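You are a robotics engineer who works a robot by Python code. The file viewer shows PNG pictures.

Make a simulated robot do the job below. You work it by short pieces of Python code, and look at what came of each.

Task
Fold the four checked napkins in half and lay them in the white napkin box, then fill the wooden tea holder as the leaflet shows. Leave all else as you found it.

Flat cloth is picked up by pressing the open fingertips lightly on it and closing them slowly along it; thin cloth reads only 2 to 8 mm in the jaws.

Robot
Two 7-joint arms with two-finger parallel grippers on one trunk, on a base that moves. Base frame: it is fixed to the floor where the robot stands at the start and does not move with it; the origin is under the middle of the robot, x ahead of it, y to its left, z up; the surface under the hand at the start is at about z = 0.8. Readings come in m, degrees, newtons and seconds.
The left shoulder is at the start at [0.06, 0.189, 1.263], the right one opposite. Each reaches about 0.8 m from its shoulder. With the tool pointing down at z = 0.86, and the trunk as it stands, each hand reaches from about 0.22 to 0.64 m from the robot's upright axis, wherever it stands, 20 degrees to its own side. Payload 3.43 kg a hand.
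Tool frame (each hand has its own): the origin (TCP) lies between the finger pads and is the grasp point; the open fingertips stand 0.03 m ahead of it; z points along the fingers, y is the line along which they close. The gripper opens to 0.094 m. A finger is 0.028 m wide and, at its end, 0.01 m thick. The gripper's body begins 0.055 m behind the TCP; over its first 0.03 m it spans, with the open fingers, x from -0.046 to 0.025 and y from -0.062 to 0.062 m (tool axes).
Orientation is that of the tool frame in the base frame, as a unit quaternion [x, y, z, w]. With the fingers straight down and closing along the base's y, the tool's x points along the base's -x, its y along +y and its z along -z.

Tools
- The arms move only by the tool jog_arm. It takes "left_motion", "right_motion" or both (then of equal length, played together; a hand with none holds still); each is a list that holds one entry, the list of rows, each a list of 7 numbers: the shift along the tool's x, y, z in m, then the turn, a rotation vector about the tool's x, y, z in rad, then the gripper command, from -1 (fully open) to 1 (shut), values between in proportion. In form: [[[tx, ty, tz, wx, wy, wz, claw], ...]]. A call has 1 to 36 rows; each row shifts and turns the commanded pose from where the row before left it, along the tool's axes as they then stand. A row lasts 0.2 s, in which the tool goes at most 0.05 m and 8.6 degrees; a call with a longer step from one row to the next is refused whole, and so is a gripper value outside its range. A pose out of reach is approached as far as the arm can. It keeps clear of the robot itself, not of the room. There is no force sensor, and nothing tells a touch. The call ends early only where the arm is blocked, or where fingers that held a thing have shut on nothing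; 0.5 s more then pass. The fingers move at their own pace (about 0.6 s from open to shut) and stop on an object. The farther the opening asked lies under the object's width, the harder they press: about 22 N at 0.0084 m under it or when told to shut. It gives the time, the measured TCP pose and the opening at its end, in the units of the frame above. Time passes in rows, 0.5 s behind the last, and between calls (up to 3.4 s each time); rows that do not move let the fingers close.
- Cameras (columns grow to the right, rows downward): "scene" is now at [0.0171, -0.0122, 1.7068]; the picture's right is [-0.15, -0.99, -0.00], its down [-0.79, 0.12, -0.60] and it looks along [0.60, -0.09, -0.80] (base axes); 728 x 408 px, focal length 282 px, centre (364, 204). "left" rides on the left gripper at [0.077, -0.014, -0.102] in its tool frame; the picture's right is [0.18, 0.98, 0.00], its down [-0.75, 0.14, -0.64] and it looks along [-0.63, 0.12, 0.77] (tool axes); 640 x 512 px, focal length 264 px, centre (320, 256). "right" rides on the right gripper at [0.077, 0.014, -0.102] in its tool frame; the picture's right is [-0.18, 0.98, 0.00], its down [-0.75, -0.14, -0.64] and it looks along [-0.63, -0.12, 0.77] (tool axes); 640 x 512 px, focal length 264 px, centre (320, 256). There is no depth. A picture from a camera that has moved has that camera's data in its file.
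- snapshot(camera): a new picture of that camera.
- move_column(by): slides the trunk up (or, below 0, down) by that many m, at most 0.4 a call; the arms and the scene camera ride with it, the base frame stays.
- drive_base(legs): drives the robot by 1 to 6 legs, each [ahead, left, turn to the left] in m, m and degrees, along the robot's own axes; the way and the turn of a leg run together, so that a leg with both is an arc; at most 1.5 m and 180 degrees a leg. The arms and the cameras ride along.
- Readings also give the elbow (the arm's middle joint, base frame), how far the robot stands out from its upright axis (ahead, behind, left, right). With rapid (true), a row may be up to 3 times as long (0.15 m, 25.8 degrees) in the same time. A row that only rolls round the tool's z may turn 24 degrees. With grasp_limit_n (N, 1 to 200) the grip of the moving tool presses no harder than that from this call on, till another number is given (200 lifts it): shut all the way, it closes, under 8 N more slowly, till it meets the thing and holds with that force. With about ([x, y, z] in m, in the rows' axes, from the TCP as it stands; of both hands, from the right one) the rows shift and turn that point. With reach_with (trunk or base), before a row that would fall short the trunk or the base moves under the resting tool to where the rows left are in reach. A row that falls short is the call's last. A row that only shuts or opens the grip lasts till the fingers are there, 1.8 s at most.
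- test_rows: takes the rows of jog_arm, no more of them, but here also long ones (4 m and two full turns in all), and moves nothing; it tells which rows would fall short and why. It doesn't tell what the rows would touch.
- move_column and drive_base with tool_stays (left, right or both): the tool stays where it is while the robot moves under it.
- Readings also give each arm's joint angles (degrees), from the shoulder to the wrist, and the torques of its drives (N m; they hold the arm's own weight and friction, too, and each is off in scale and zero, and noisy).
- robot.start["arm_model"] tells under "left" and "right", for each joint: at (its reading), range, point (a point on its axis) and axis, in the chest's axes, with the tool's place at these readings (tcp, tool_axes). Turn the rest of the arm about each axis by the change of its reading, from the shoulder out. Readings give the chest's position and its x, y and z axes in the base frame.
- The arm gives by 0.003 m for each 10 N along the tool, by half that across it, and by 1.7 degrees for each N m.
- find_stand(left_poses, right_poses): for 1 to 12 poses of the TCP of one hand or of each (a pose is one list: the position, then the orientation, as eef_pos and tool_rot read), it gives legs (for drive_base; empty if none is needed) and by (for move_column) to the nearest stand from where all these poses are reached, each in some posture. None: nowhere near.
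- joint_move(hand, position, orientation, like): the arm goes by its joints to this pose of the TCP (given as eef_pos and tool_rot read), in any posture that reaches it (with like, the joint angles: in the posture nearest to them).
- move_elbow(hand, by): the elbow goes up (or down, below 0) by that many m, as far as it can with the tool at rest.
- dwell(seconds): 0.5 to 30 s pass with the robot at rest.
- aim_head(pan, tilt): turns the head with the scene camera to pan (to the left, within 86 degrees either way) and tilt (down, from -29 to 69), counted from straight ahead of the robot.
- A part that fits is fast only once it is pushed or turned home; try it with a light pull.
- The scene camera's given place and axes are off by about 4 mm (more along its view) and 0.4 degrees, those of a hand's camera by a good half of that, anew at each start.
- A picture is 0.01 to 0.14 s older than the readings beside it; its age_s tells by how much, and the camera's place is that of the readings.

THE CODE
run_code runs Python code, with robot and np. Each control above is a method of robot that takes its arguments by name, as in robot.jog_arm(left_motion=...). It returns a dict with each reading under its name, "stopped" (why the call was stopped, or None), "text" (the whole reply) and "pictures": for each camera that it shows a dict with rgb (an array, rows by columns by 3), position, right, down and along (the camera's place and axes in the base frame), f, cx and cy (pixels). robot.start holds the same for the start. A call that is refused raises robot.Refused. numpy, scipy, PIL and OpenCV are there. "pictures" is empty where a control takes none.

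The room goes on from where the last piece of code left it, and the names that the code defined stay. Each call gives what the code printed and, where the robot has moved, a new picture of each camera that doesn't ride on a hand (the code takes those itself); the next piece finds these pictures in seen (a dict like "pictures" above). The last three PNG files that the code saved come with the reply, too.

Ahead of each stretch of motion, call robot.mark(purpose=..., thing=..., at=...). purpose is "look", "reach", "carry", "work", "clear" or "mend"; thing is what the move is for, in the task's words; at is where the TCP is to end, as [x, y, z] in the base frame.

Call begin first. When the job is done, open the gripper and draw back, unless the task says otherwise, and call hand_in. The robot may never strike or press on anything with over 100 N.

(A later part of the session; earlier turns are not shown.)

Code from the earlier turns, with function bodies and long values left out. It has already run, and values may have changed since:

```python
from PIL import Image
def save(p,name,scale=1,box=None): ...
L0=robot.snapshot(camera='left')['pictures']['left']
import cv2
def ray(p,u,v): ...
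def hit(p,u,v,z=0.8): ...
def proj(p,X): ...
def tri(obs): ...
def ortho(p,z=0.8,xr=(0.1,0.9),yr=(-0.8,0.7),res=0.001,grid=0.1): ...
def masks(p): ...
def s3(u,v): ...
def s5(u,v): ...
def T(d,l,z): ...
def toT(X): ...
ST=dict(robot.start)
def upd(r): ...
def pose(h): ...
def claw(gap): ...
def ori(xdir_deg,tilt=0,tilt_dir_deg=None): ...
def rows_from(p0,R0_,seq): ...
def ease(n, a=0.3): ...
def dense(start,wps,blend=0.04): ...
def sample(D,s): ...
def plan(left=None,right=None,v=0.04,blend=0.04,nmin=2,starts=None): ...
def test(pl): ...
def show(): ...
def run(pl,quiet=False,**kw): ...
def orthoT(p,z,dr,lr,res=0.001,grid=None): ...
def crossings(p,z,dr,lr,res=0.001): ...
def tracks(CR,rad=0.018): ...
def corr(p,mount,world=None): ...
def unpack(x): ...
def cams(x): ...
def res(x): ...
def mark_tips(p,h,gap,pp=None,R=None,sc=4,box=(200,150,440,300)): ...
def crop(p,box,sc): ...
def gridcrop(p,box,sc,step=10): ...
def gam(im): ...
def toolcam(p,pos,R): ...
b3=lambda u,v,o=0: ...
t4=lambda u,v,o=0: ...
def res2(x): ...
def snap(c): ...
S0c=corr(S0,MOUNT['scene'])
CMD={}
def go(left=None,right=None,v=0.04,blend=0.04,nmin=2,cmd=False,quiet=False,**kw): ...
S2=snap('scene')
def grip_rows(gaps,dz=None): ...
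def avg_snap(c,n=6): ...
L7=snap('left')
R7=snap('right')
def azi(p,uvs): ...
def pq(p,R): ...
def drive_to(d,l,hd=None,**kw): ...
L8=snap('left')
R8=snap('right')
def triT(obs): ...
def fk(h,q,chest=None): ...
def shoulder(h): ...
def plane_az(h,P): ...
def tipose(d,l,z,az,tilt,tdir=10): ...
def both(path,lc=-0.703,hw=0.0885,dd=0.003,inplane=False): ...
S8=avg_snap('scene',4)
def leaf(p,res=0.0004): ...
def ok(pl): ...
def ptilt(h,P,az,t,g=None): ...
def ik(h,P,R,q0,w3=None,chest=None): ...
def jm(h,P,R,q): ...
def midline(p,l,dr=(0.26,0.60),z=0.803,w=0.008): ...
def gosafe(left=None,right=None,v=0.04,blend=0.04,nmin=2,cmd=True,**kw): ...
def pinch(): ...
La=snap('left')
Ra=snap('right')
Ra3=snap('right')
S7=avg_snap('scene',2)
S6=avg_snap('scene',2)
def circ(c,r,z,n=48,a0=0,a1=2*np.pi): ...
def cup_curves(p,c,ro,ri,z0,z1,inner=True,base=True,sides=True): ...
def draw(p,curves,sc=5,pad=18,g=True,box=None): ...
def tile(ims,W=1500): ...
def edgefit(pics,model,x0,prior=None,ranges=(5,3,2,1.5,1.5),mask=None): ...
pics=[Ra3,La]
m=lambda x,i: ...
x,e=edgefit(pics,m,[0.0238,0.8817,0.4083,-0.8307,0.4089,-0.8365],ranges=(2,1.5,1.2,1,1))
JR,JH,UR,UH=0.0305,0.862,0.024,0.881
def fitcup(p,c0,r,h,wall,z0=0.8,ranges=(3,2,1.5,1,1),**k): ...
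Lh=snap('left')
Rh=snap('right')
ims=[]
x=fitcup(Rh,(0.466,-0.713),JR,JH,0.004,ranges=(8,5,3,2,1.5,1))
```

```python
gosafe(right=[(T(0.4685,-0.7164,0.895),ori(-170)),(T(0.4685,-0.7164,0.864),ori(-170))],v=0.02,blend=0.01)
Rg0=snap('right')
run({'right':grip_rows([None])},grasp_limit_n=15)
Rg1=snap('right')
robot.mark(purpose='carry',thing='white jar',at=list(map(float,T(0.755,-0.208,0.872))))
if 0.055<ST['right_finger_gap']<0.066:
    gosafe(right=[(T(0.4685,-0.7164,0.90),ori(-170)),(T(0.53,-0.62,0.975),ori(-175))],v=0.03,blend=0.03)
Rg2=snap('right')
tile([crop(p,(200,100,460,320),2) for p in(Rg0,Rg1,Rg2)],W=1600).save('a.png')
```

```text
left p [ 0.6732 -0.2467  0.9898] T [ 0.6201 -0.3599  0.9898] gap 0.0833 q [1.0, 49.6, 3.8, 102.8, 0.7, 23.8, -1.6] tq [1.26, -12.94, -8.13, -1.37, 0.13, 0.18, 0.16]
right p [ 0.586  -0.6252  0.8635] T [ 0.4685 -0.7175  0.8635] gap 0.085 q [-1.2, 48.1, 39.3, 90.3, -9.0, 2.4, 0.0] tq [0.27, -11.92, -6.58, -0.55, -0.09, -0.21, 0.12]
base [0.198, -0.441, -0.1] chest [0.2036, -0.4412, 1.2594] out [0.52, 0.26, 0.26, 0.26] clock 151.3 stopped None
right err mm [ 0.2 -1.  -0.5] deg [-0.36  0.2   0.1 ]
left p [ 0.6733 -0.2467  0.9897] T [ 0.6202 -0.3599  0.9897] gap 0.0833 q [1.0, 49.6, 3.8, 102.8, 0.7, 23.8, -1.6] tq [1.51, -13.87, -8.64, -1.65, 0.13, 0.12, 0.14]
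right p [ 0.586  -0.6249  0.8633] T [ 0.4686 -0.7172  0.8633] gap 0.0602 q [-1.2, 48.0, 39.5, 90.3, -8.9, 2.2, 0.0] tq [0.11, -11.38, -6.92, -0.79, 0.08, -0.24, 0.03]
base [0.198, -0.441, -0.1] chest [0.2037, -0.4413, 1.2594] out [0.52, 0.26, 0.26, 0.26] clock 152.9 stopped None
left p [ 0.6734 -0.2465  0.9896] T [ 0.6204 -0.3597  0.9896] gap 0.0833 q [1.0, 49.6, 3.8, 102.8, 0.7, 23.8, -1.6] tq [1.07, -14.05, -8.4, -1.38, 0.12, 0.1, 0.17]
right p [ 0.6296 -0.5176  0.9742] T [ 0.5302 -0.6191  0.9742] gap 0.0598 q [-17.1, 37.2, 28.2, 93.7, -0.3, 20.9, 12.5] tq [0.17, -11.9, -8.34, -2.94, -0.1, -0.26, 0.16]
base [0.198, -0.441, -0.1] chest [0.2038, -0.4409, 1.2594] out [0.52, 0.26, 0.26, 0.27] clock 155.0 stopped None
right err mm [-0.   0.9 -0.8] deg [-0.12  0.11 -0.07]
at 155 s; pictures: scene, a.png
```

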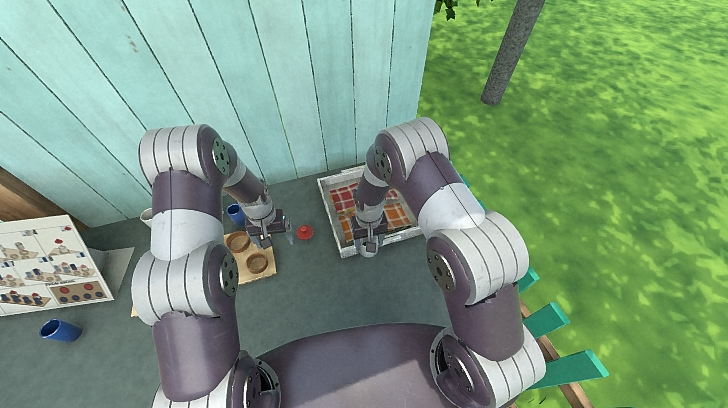

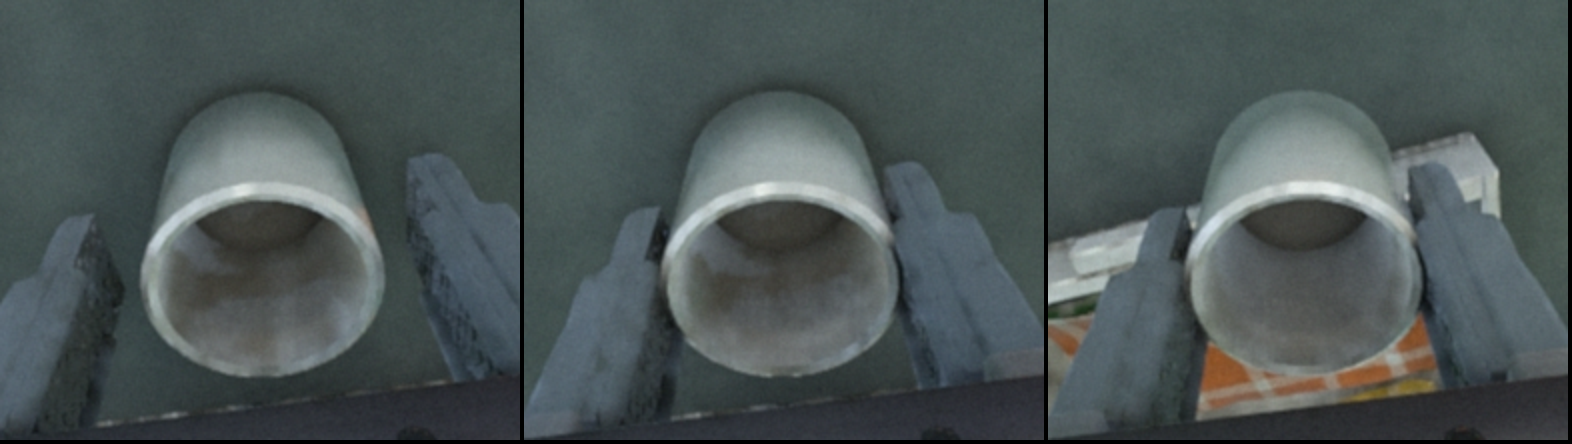

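```python
pics=[Rh,Rg0]
m=lambda x,i:cup_curves(pics[i],x[3:5],x[0],x[0]-0.004,x[2],x[1])
x,e=edgefit(pics,m,[0.0305,0.862,0.80,0.4685,-0.7164],ranges=(3,2,1.5,1,1));print('jar',x,e)
def drive_arc(d,l,hd):
    x,y,h=ST['robot x, y, heading'];tgt=T(d,l,0)[:2]-np.array([x,y]);a=np.radians(h);th=np.radians(hd-h)
    b=np.array([tgt@[np.cos(a),np.sin(a)],tgt@[-np.sin(a),np.cos(a)]])
    if abs(th)>1e-3: b=np.linalg.solve(np.array([[np.sin(th),-(1-np.cos(th))],[1-np.cos(th),np.sin(th)]])/th,b)
    leg=[float(b[0]),float(b[1]),float(hd-h)];print(leg)
    r=upd(robot.drive_base(legs=[leg]));show();CMD.clear();print('base T',toT([*ST['robot x, y, heading'][:2],0]));return r
r=drive_arc(0.288,-0.20,10.0)
if not r['stopped']:
    r=upd(robot.move_column(by=-0.12,tool_stays='both'));show()
Lh=snap('left');Rh2=snap('right')
Image.fromarray(np.hstack([Lh['rgb'],Rh2['rgb']])).save('b.png')
```

```text
jar [ 0.0294  0.8647  0.8059  0.4666 -0.716 ] 0.21763759581047173
[0.14546609183548578, 0.2829336860058549, 10.1]
left p [0.7516 0.1279 0.9893] T [ 0.7624 -0.0046  0.9893] gap 0.0833 q [0.9, 49.6, 3.7, 102.7, 0.2, 23.9, -1.1] tq [1.3, -14.47, -8.21, -1.31, 0.14, 0.02, 0.1]
right p [ 0.7558 -0.147   0.9736] T [ 0.7188 -0.276   0.9736] gap 0.0598 q [-17.1, 37.2, 28.2, 93.7, -0.4, 20.9, 12.5] tq [0.3, -12.79, -8.4, -2.31, -0.08, -0.21, 0.13]
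base [0.3206, -0.1494, 9.9] chest [0.323, -0.1453, 1.2594] out [0.52, 0.26, 0.27, 0.27] clock 157.5 stopped None
base T [ 0.2898 -0.2028  0.    ]
left p [0.751  0.1273 0.9903] T [ 0.7617 -0.005   0.9903] gap 0.0833 q [1.1, 34.5, 1.0, 104.6, 0.4, 39.9, -1.4] tq [1.24, -11.68, -8.39, -2.32, 0.08, 0.05, 0.12]
right p [ 0.7555 -0.1479  0.9743] T [ 0.7183 -0.2768  0.9743] gap 0.0598 q [-17.0, 22.3, 21.9, 99.5, -0.1, 36.2, 12.1] tq [0.21, -10.82, -8.66, -4.16, 0.0, -0.19, 0.05]
base [0.3206, -0.1494, 9.9] chest [0.3218, -0.1466, 1.1414] out [0.52, 0.26, 0.27, 0.27] clock 159.9 stopped None
at 160 s; pictures: scene, b.png
```

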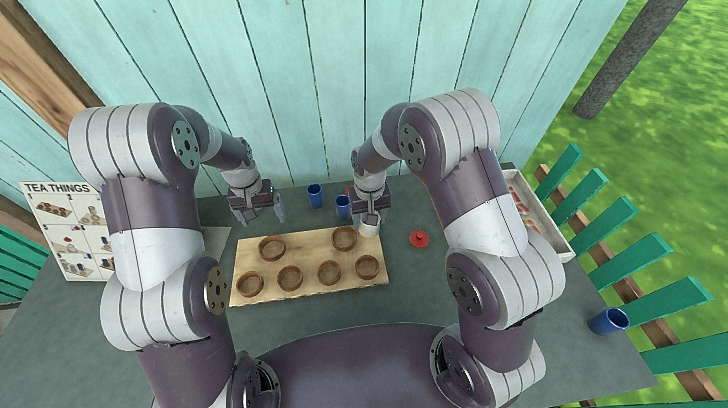

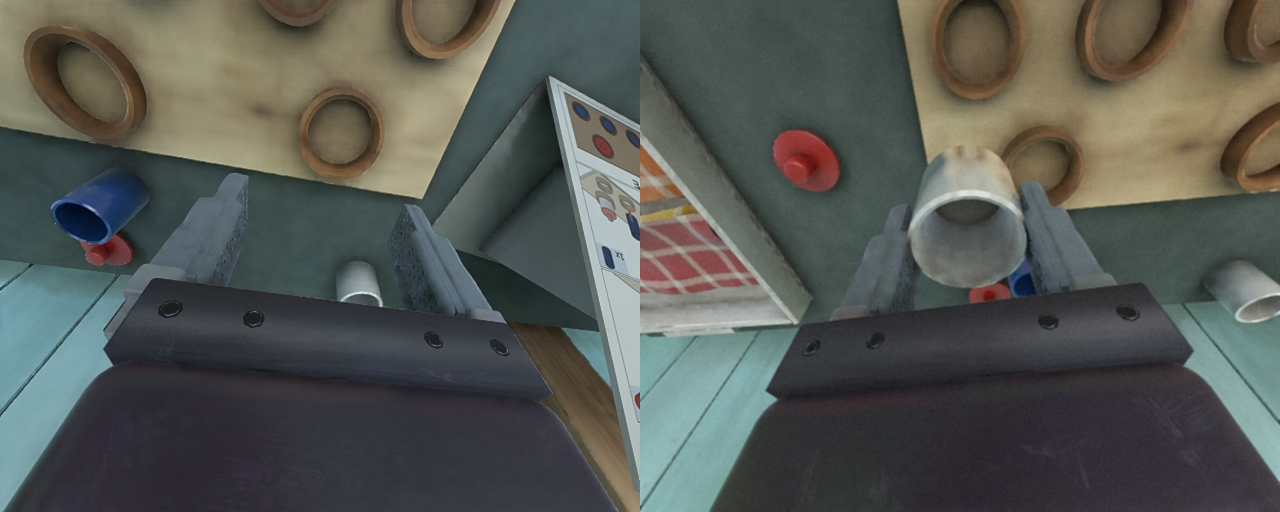

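```python
tile([gam(crop(Lh,(285,75,400,190),5)),gam(crop(Lh,(15,15,160,150),5)),gam(crop(Rh2,(280,0,400,110),5)),gam(crop(Rh2,(120,120,215,205),7))]).save('a.png')
tile([gam(crop(Lh,(555,75,640,300),6)),gam(crop(Rh,(535,285,640,410),6))]).save('b.png')
```

```text
at 160 s; pictures: a.png, b.png
```

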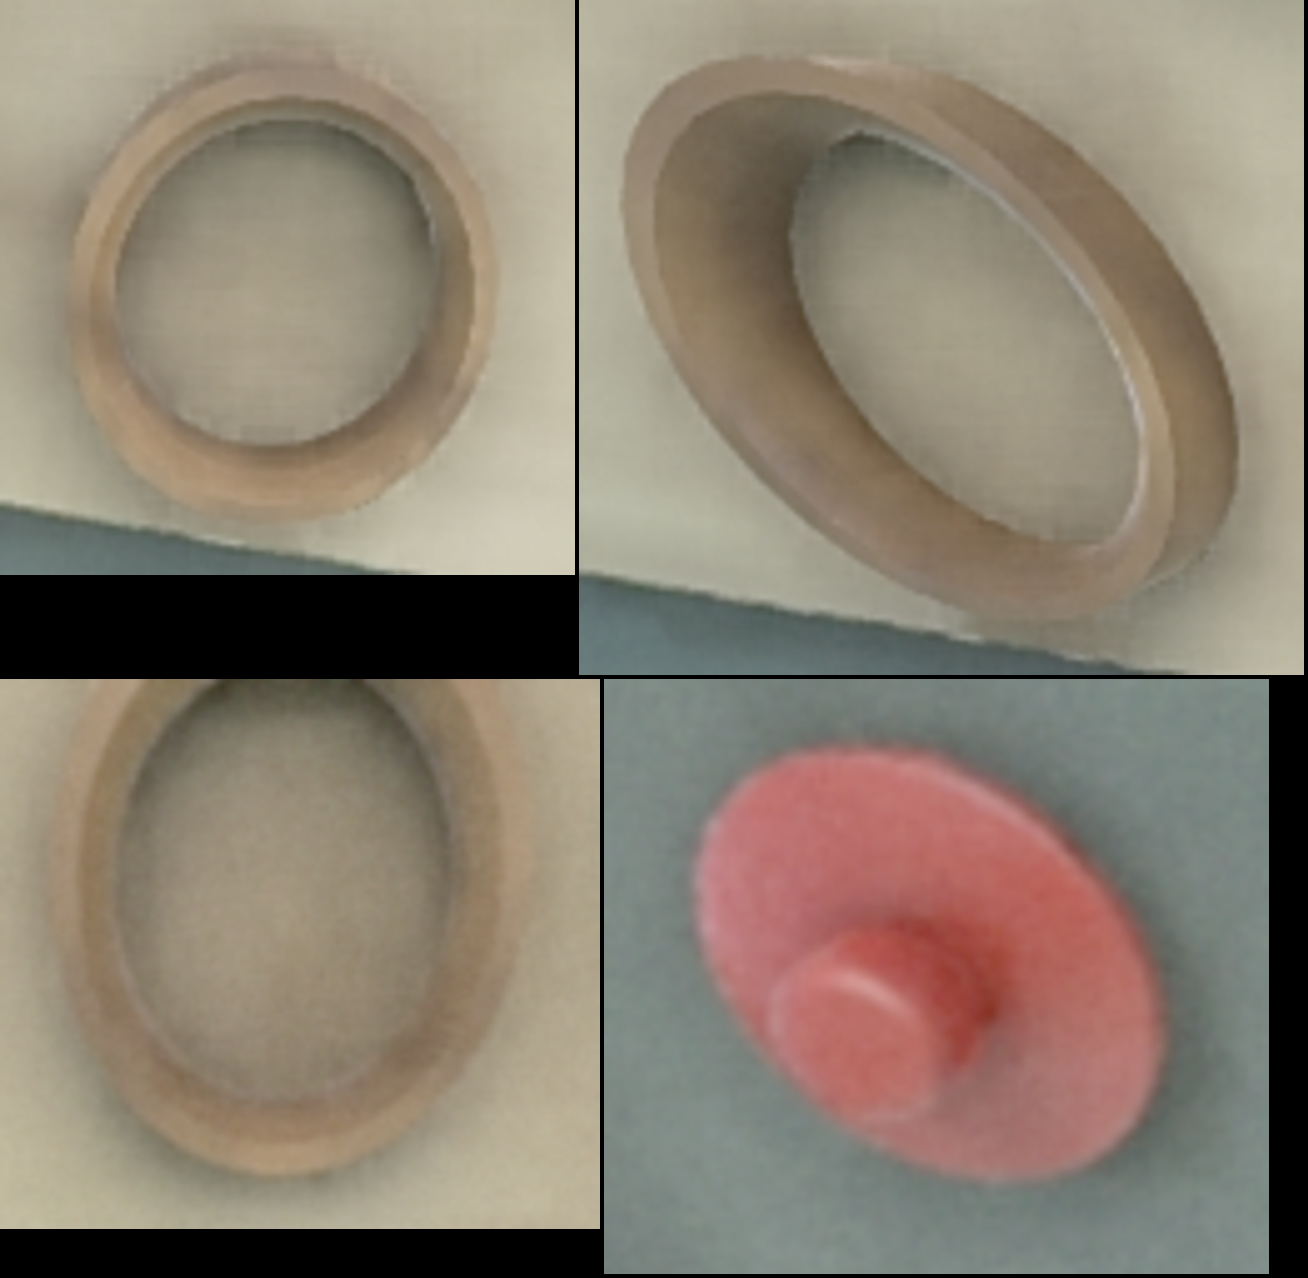

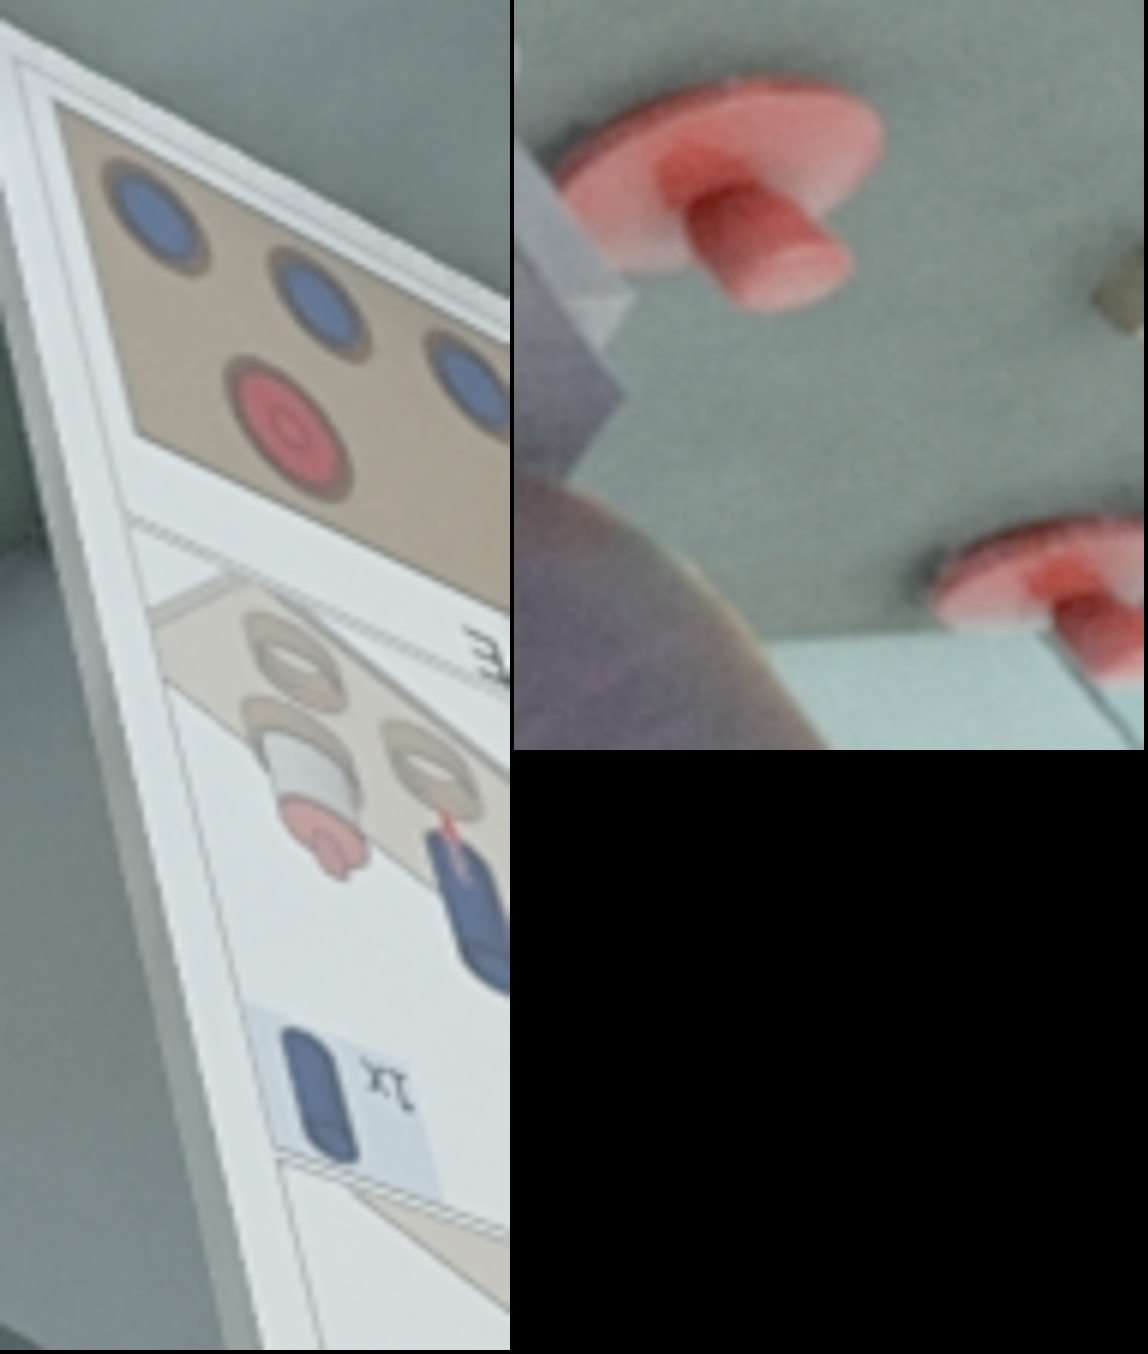

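```python
def ring_curves(p,c,ro,r1,ri,z0,z1):
    C=T(c[0],c[1],0);v=np.array(p['position'])-C;a=np.arctan2(v[1],v[0]);D=np.hypot(v[0],v[1])
    out=[circ(c,ro,z1,41,a+np.pi*.35,a+np.pi*1.68),circ(c,r1,z1,49,0,2*np.pi*49/48),circ(c,ri,z0,21,a+np.pi*.62,a+np.pi*1.42)]
    b=np.arccos(min(1,ro/max(D,ro*1.3)));out.append(circ(c,ro,z0,16,a-b*.8,a+b*.85))
    return out
def fingermask(p,q):
    # drop points under the gripper body
    return (q[:,1]<275).astype(float)
ims=[]
items=[(Lh,(0.755,0.012)),(Lh,(0.757,-0.207)),(L7,(0.755,0.012))]
pics=[i[0] for i in items]
m=lambda x,i:ring_curves(pics[i],x[5+2*i:7+2*i],*x[:5])
x,e=edgefit(pics,m,[0.04,0.036,0.032,0.81,0.831,*np.ravel([i[1] for i in items])],ranges=(5,3,2,1.5,1,1),prior=lambda x:np.array([(x[3]-0.81)/0.001,(x[5]-x[9])/0.001,(x[6]-x[10])/0.001]));print('big',x,e);RB=x[:5]
ims+=[draw(p,m(x,i),sc=None,pad=8) for i,p in enumerate(pics)]
items=[(L7,(0.65,0.066)),(L7,(0.65,-0.043)),(Rh2,(0.645,-0.262)),(Rh2,(0.645,-0.152)),(R7,(0.643,-0.152))]
pics=[i[0] for i in items]
m=lambda x,i:ring_curves(pics[i],x[5+2*i:7+2*i],*x[:5])
x,e=edgefit(pics,m,[0.034,0.030,0.026,0.81,0.831,*np.ravel([i[1] for i in items])],ranges=(5,3,2,1.5,1,1),prior=lambda x:np.array([(x[3]-0.81)/0.001]));print('small',x,e);RS=x[:5]
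ims+=[draw(p,m(x,i),sc=None,pad=8) for i,p in enumerate(pics)]
tile(ims).save('a.png')
print('knob top',triT([(Rh2,120+(850-604)/7,120+(1045-679)/7),(Rh,535+(795-514)/6,285+277/6)]))
print('disc',[toT(hit(Rh2,120+(930-604)/7,120+(965-679)/7,z)) for z in(0.805,0.81,0.815)])
```

```text
big [ 0.0383  0.038   0.0306  0.8105  0.8337  0.757   0.0115  0.7592 -0.2106  0.7599  0.0114] 0.4794193579984948
small [ 0.0334  0.0335  0.027   0.81    0.8335  0.6524  0.0661  0.6546 -0.0456  0.6444 -0.2609  0.6436 -0.1518  0.6439 -0.1503] 0.3522896397912841
knob top (array([ 0.7199, -0.4386,  0.8341]), [[0.4, -0.9], [-0.3, 0.7]])
disc [array([ 0.7203, -0.4415,  0.805 ]), array([ 0.7187, -0.4384,  0.81  ]), array([ 0.7172, -0.4353,  0.815 ])]
at 160 s; pictures: a.png
```

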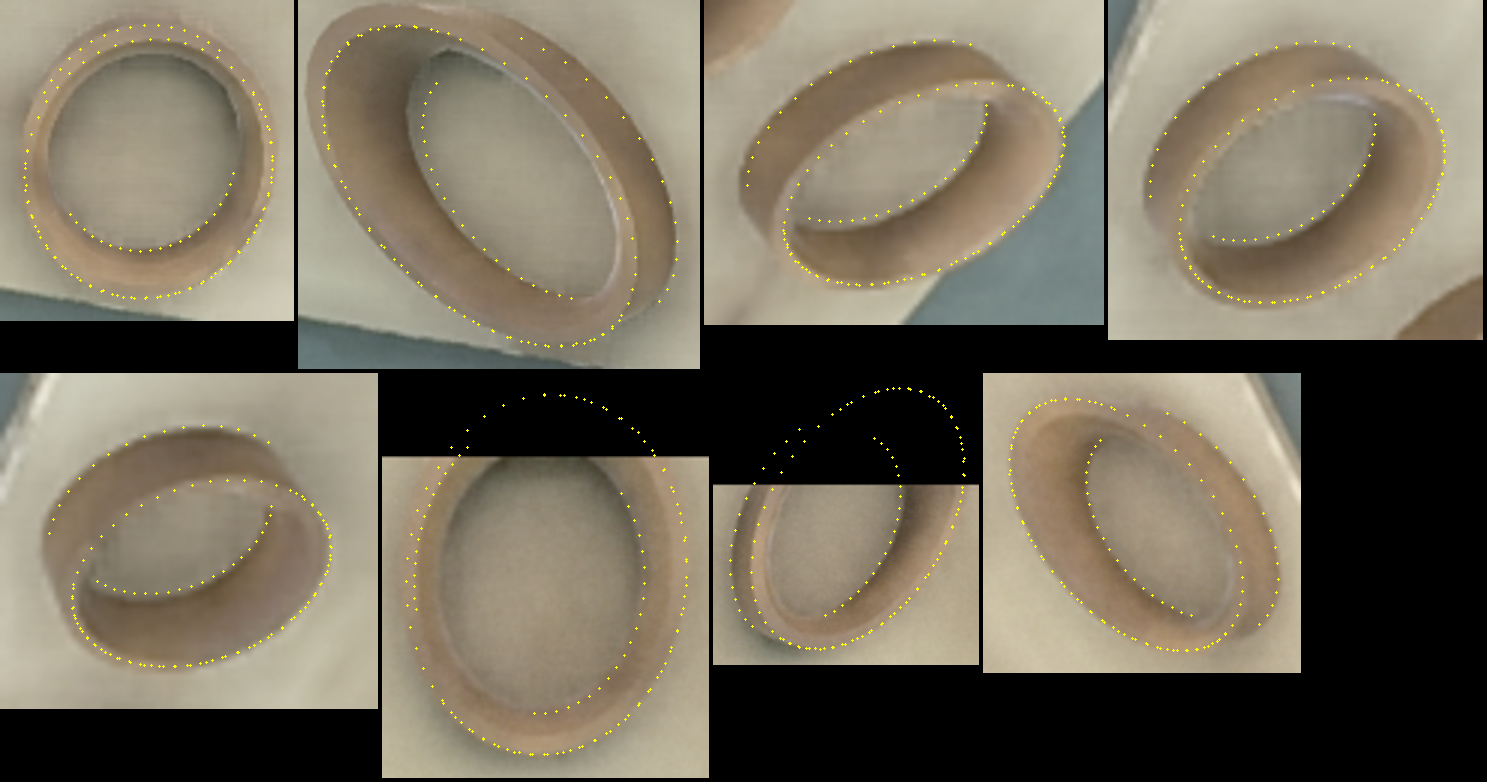

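```python
def P3(h,d,l,z,t,g=None,yaw=0):
    P=T(d,l,z);a=plane_az(h,P)+yaw;return (P,ori(180+a,t,a),g)
robot.mark(purpose='reach',thing='white jar',at=list(map(float,T(0.95,0.083,0.864))))
kw=dict(left=[P3('left',0.88,0.06,0.97,14),P3('left',0.945,0.082,0.925,18,claw(0.085))])
print(ok(plan(left=kw['left']+[P3('left',0.95,0.083,0.864,18)])))
gosafe(**kw,cmd=False,blend=0.03)
Lh2=snap('left')
ims=[];x=fitcup(Lh2,(0.953,0.083),0.030,0.864,0.004,z0=0.804,ranges=(8,5,3,2,1.5,1));print(x)
tile(ims+[Lh2['rgb']]).save('a.png')
```

```text
True
left p [0.9157 0.2455 0.9248] T [0.9444 0.0828 0.9248] gap 0.0833 q [8.9, 64.9, -3.7, 65.4, -0.6, 35.4, 0.7] tq [1.08, -17.58, -10.56, -3.04, 0.09, -0.35, 0.17]
right p [ 0.7551 -0.1479  0.9739] T [ 0.7179 -0.2768  0.9739] gap 0.0598 q [-17.1, 22.2, 22.0, 99.6, -0.1, 36.1, 12.1] tq [0.22, -10.82, -9.04, -4.34, 0.01, -0.04, 0.11]
base [0.3206, -0.1494, 9.9] chest [0.322, -0.1464, 1.1414] out [0.68, 0.26, 0.34, 0.27] clock 161.9 stopped None
left err mm [-0.7  0.6 -0.2] deg [0.18 0.29 0.3 ]
[0.9561 0.0804]
at 162 s; pictures: scene, a.png
```

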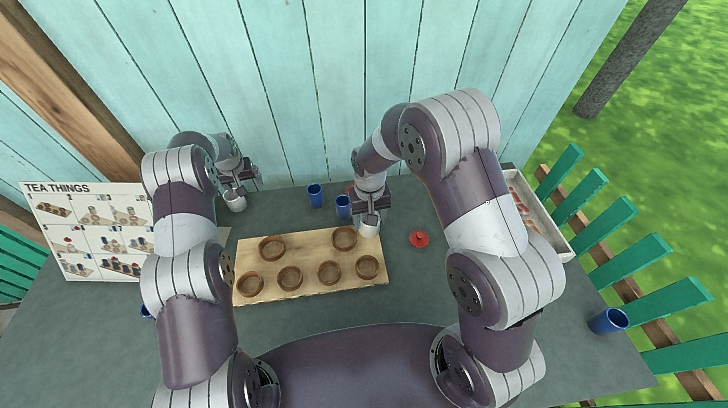

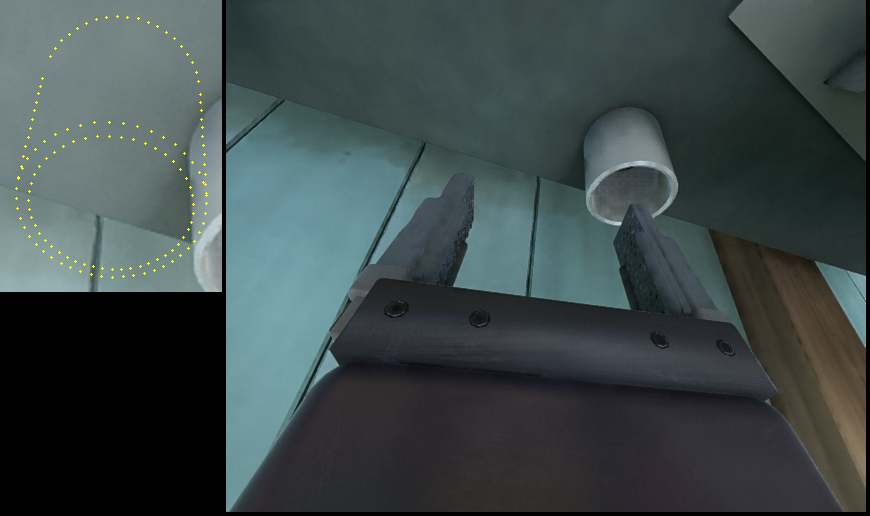

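```python
Sn=avg_snap('scene',3)
print('now hand',toT(hit(Lh2,405,193,0.864)),'scene',toT(hit(Sn,234,197,0.864)))
print('before, Lh base near edge',toT(hit(Lh,357,261,0.803)),' Rh2 rim',toT(hit(Rh2,622,308,0.864)))
print('S7',toT(hit(S7,150.5,213,0.864)))
for p in (Lh2,Lh): print(toT(p['position']),p['along'],p['right'],p['age_s'])
Lx=snap('left');print(toT(Lx['position']),Lx['along'],Lx['right'])
print(np.abs(Lx['rgb'].astype(int)-Lh2['rgb']).mean())
tile([crop(Sn,(170,130,360,300),4),crop(Lh,(300,220,420,320),5),Lx['rgb']]).save('a.png')
```

```text
now hand [0.9489 0.1392 0.864 ] scene [0.9382 0.1339 0.864 ]
before, Lh base near edge [0.9211 0.0758 0.803 ]  Rh2 rim [0.9349 0.076  0.864 ]
S7 [0.9489 0.0771 0.864 ]
[0.8466 0.0509 0.9976] [ 0.7486  0.3858 -0.5392] [-0.4884  0.8709 -0.0549] 0.02
[ 0.6873 -0.0198  1.0913] [ 0.5986  0.2185 -0.7707] [-0.3514  0.9362 -0.0074] 0.04
[0.8466 0.0509 0.9976] [ 0.7486  0.3858 -0.5392] [-0.4884  0.8709 -0.0549]
2.649571736653646
at 162 s; pictures: a.png
```

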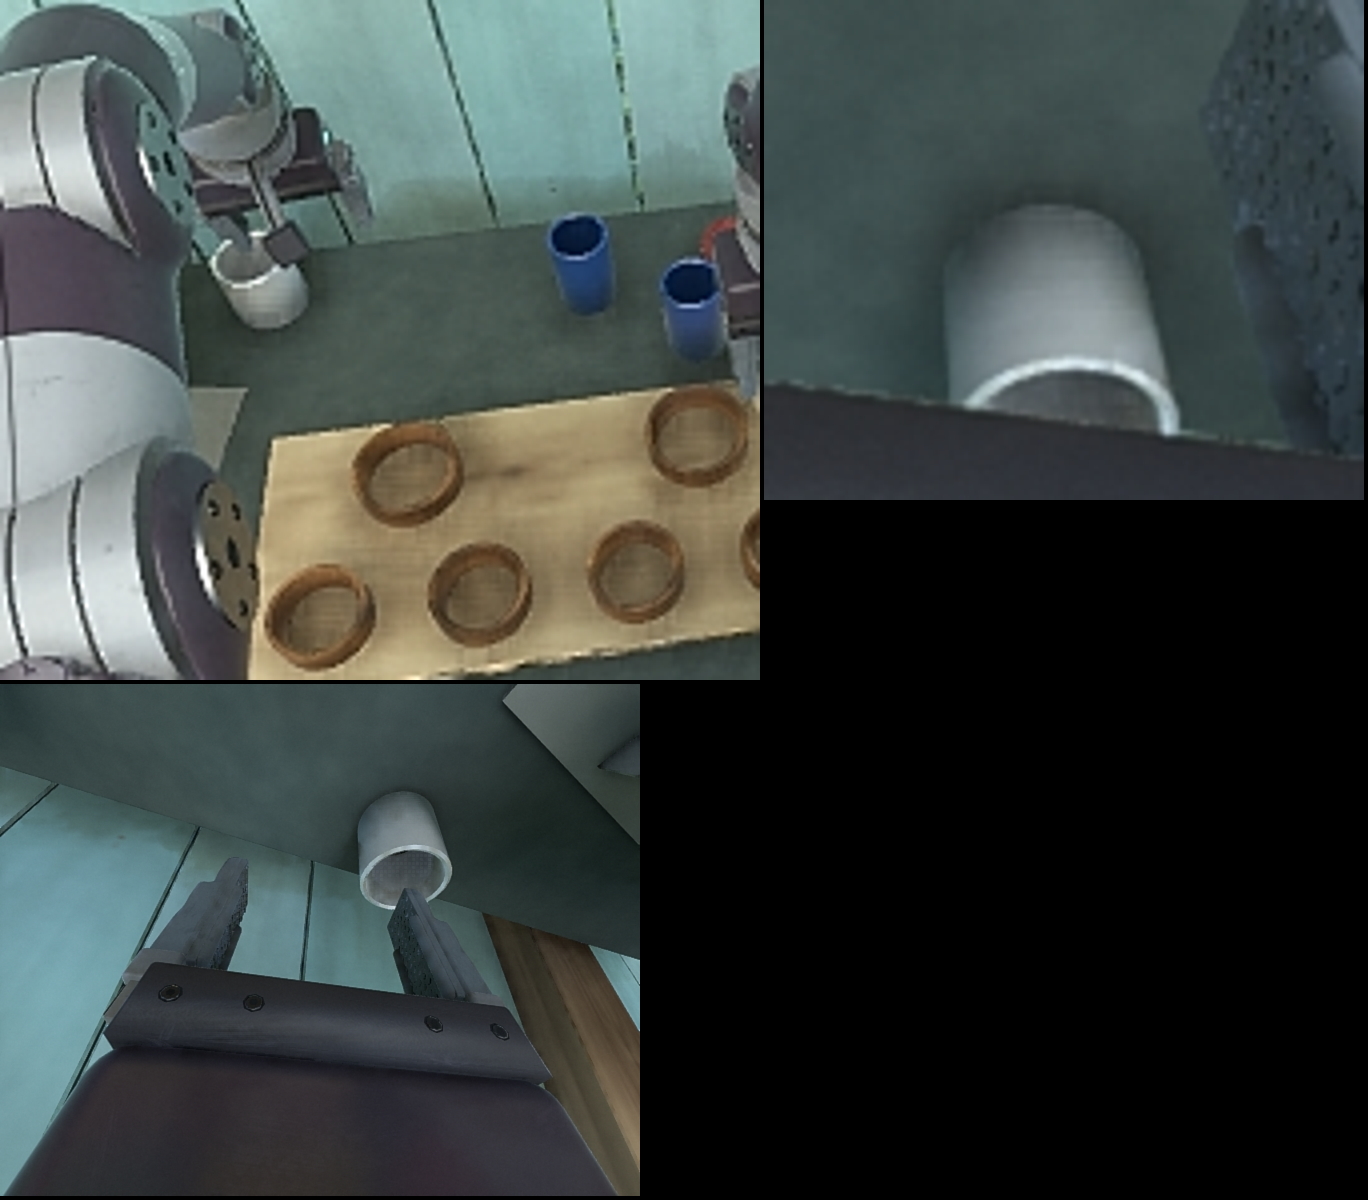

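```python
ims=[];JB=fitcup(Lx,(0.949,0.139),0.030,0.864,0.004,z0=0.804,ranges=(5,3,2,1.5,1));print('jarB',JB)
for nm,c0 in[('tum2',(0.921,-0.13)),('tum3',(0.857,-0.218)),('tum4',(0.408,-0.834))]: print(nm,fitcup(Sn,c0,UR,UH,0.003,inner=False))
print('wall',toT(hit(Lx,198,143,0.803)),toT(hit(Lx,312,176,0.803)),'stand corner',toT(hit(Lx,503,17,0.805)))
tile(ims).save('a.png')
corner=np.array([0.7808,0.3004,1.069]);bot=np.array([0.6278,0.2987,0.81]);rear=hit(Lx,503,17,0.805)
def segd(a,b,P):
    t=np.clip((P-a)@(b-a)/((b-a)@(b-a)),0,1);return np.linalg.norm(a+t*(b-a)-P)
edge=[corner+(e-corner)*s for e in(bot,rear) for s in np.linspace(0,1,15)]
for tilt,yaw in((18,0),(22,18),(24,22)):
  for z in(0.866,0.92):
    P,R,_=P3('left',JB[0]-0.003,JB[1]-0.002,z,tilt,yaw=yaw)
    q,e=ik('left',P,R,ST['left_joint angles']);p,Q,pts=fk('left',q)
    body=[P+R.apply([x,y,zz]) for x in(-0.025,0.025) for y in(-0.06,0.06) for zz in(-0.055,-0.11)]+[P+R.apply([x,y,0.03]) for x in(-.014,.014) for y in(-.052,.052)]+[P+R.apply([-0.046,y,-0.055]) for y in(-.03,.03)]
    print(tilt,yaw,z,q.round(0),round(e,2),'forearm',round(min(segd(pts[3],pts[5],E) for E in edge),3),'wrist',round(min(segd(pts[5],P-0.11*R.apply([0,0,1]),E) for E in edge),3),'body',round(min(np.linalg.norm(b-E) for b in body for E in edge),3),'max d',round(max(toT(b)[0] for b in body),3))
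```

```text
jarB [0.9531 0.1412]
tum2 [ 0.9213 -0.13  ]
tum3 [ 0.8579 -0.2199]
tum4 [ 0.4071 -0.8388]
wall [ 1.0125 -0.0117  0.803 ] [1.0097 0.0888 0.803 ] stand corner [0.8649 0.152  0.805 ]
18 0 0.866 [14. 77. -4. 53. -0. 36.  0.] 0.0 forearm 0.055 wrist 0.074 body 0.048 max d 0.985
18 0 0.92 [14. 70. -4. 56. -0. 40.  0.] 0.0 forearm 0.083 wrist 0.085 body 0.055 max d 0.985
22 18 0.866 [ 12.  75.  -4.  58. -15.  31.  32.] 0.0 forearm 0.075 wrist 0.085 body 0.024 max d 0.998
22 18 0.92 [ 12.  68.  -4.  61. -13.  35.  30.] 0.0 forearm 0.094 wrist 0.093 body 0.033 max d 0.998
24 22 0.866 [ 11.  75.  -4.  60. -21.  29.  42.] 0.0 forearm 0.081 wrist 0.087 body 0.022 max d 1.001
24 22 0.92 [ 11.  68.  -4.  63. -19.  33.  39.] 0.0 forearm 0.098 wrist 0.095 body 0.031 max d 1.001
at 162 s; pictures: a.png
```

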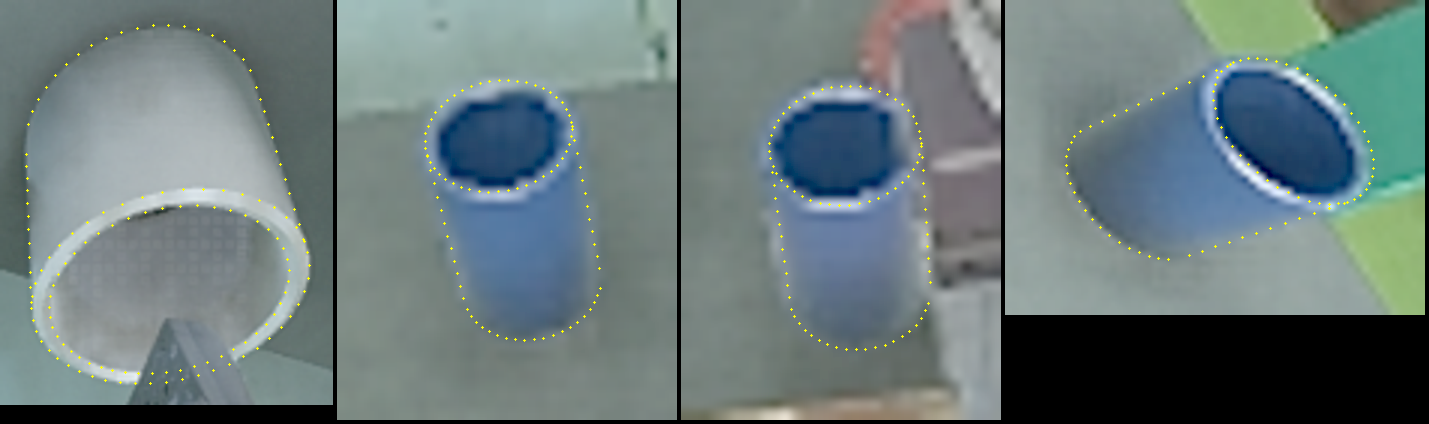

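```python
robot.mark(purpose='reach',thing='white jar',at=list(map(float,T(0.950,0.139,0.866))))
gosafe(left=[P3('left',0.948,0.130,0.925,21,claw(0.082),yaw=14),P3('left',0.950,0.139,0.912,22,claw(0.082),yaw=16)],v=0.03,blend=0.01)
Lx=snap('left')
ims=[];JB=fitcup(Lx,JB,0.030,0.864,0.004,z0=0.804,ranges=(5,3,2,1.5,1));print('jarB',JB)
tile(ims+[Lx['rgb']]).save('a.png')
```

```text
left p [0.9112 0.3025 0.912 ] T [0.9499 0.1397 0.912 ] gap 0.0833 q [11.9, 68.0, -3.1, 61.5, -12.6, 33.3, 27.8] tq [1.09, -17.09, -10.94, -3.81, -0.11, -0.39, 0.13]
right p [ 0.7554 -0.1476  0.9738] T [ 0.7183 -0.2765  0.9738] gap 0.0598 q [-17.0, 22.3, 22.0, 99.6, -0.1, 36.1, 12.1] tq [-0.19, -11.16, -8.78, -3.32, -0.01, -0.16, 0.11]
base [0.3206, -0.1494, 9.9] chest [0.3222, -0.1459, 1.1416] out [0.7, 0.26, 0.4, 0.27] clock 163.1 stopped None
left err mm [-0.2  0.6  0. ] deg [0.05 0.28 0.31]
jarB [0.9541 0.1425]
at 163 s; pictures: scene, a.png
```

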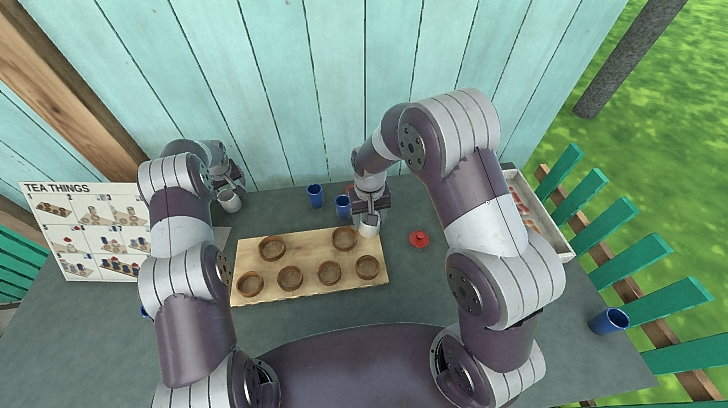

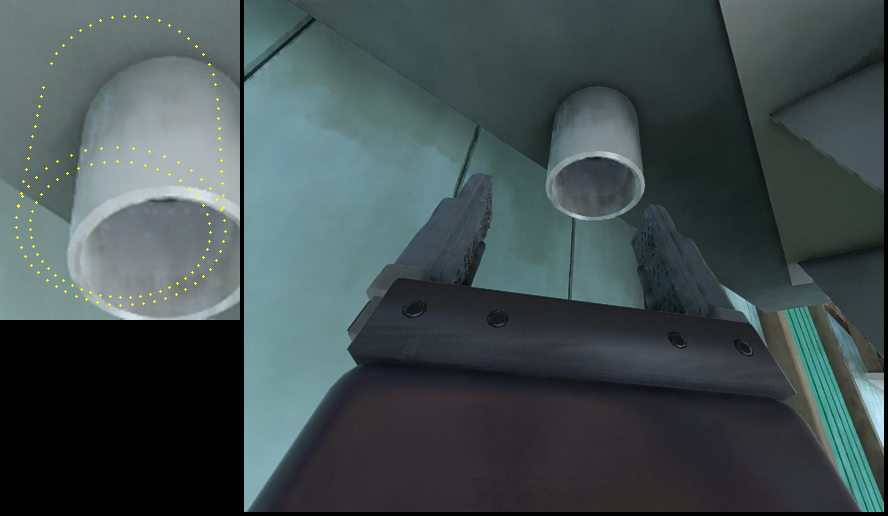

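```python
Ly=snap('left');Sm=avg_snap('scene',3)
print(np.abs(Lx['rgb'].astype(int)-Ly['rgb']).mean())
c0=toT(hit(Ly,351,185,0.864))[:2];print(c0,toT(hit(Lx,351,185,0.864))[:2])
ims=[];JB=fitcup(Ly,c0,0.030,0.864,0.004,z0=0.804,ranges=(8,5,3,2,1.5,1));print('jarB',JB)
tile(ims+[Ly['rgb'],crop(Sn,(190,140,290,240),6),crop(Sm,(190,140,290,240),6)]).save('a.png')
```

```text
3.105853271484375
[0.9488 0.1563] [0.9488 0.1563]
jarB [0.9532 0.1599]
at 163 s; pictures: a.png
```

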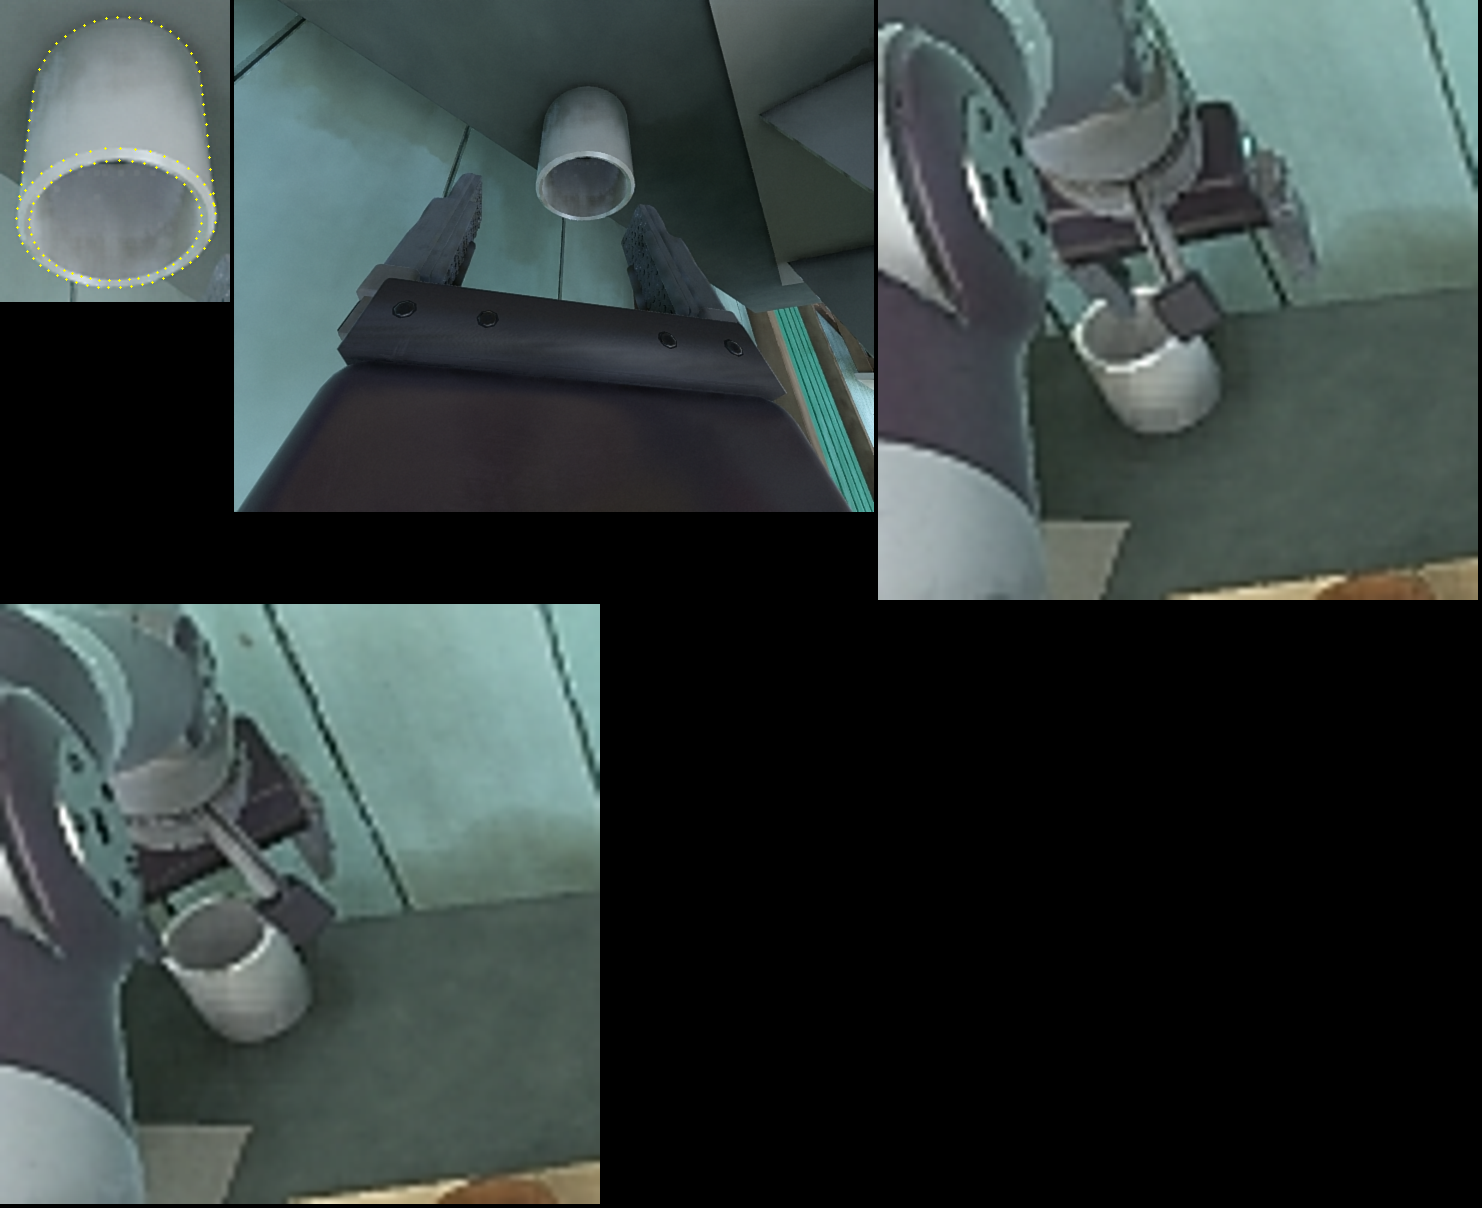

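```python
upd(robot.dwell(seconds=1.0))
Ly=snap('left');ims=[];JB=fitcup(Ly,JB,0.030,0.864,0.004,z0=0.804,ranges=(8,5,3,2,1.5,1));print('jarB',JB)
tile(ims).save('a.png')
print('prop',toT(hit(Ly,527,112,0.805)),toT(hit(Ly,476,2,0.805)),toT(hit(Ly,548,264,0.805)))
def clear_report(P,R):
    q,e=ik('left',P,R,ST['left_joint angles']);p,Q,pts=fk('left',q)
    body=[P+R.apply([x,y,zz]) for x in(-0.025,0.025) for y in(-0.055,0.055) for zz in(-0.055,-0.11)]+[P+R.apply([x,y,0.03]) for x in(-.014,.014) for y in(-.052,.052)]+[P+R.apply([-0.046,y,-0.055]) for y in(-.03,.03)]+[P+R.apply([x,y,z_]) for x in(0.06,.095) for y in(-.03,.002) for z_ in(-.085,-.12)]
    return q.round(0),round(e,2),'forearm',round(min(segd(pts[3],pts[5],E) for E in edge),3),'wrist',round(min(segd(pts[5],P-0.11*R.apply([0,0,1]),E) for E in edge),3),'body',round(min(np.linalg.norm(b-E) for b in body for E in edge),3),'max d',round(max(toT(b)[0] for b in body),3)
for tilt,yaw in((22,16),(22,24),(24,28),(22,34)):
    P,R,_=P3('left',JB[0]-0.003,JB[1]-0.002,0.866,tilt,yaw=yaw);print(tilt,yaw,*clear_report(P,R))
```

```text
jarB [0.9532 0.1599]
prop [0.8672 0.2338 0.805 ] [0.8651 0.1545 0.805 ] [0.9155 0.4812 0.805 ]
22 16 [ 13.  76.  -3.  55. -13.  32.  28.] 0.0 forearm 0.058 wrist 0.074 body 0.03 max d 0.998
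22 24 [ 12.  77.  -3.  53. -18.  35.  40.] 0.0 forearm 0.067 wrist 0.082 body 0.026 max d 1.002
24 28 [ 12.  76.  -3.  55. -23.  34.  49.] 0.0 forearm 0.074 wrist 0.084 body 0.024 max d 1.004
22 34 [ 11.  79.  -3.  49. -21.  40.  53.] 0.0 forearm 0.077 wrist 0.09 body 0.029 max d 1.005
at 164 s; pictures: scene, a.png
```

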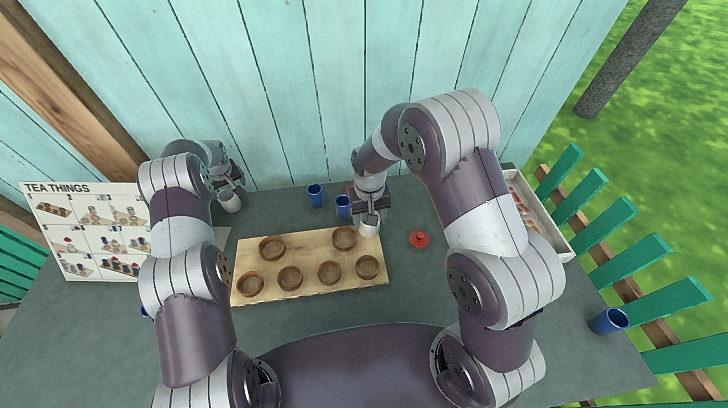

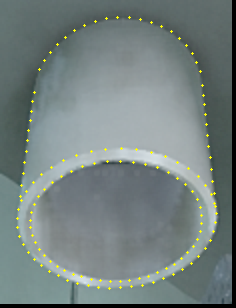

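```python
robot.mark(purpose='reach',thing='white jar',at=list(map(float,T(0.950,0.158,0.866))))
g=claw(0.078)
a=np.radians(40);tx,ty=JB[0]-0.004*np.cos(a),JB[1]-0.004*np.sin(a)
gosafe(left=[P3('left',tx,ty-0.0005,0.907,23,g,yaw=24),P3('left',tx,ty-0.0005,0.866,23,g,yaw=24)],v=0.015,blend=0.004)
Lg0=snap('left')
ims=[];print(fitcup(Lg0,JB,0.030,0.864,0.004,z0=0.804,ranges=(5,3,2,1.5,1)))
tile(ims+[Lg0['rgb']]).save('a.png')
```

```text
left p [0.9081 0.3202 0.8662] T [0.9499 0.1576 0.8662] gap 0.0772 q [12.4, 75.0, -2.1, 55.2, -19.5, 32.7, 42.1] tq [1.1, -18.14, -11.15, -2.97, -0.11, -0.35, 0.16]
right p [ 0.7553 -0.1477  0.9738] T [ 0.7182 -0.2766  0.9738] gap 0.0598 q [-17.0, 22.3, 22.0, 99.6, -0.1, 36.1, 12.1] tq [0.06, -11.12, -8.91, -3.99, 0.01, -0.18, 0.08]
base [0.3206, -0.1494, 9.9] chest [0.322, -0.1461, 1.1416] out [0.71, 0.26, 0.41, 0.27] clock 166.3 stopped None
left err mm [-0.3  0.8  0.2] deg [-0.04  0.09  0.28]
[0.9529 0.1604]
at 166 s; pictures: scene, a.png
```

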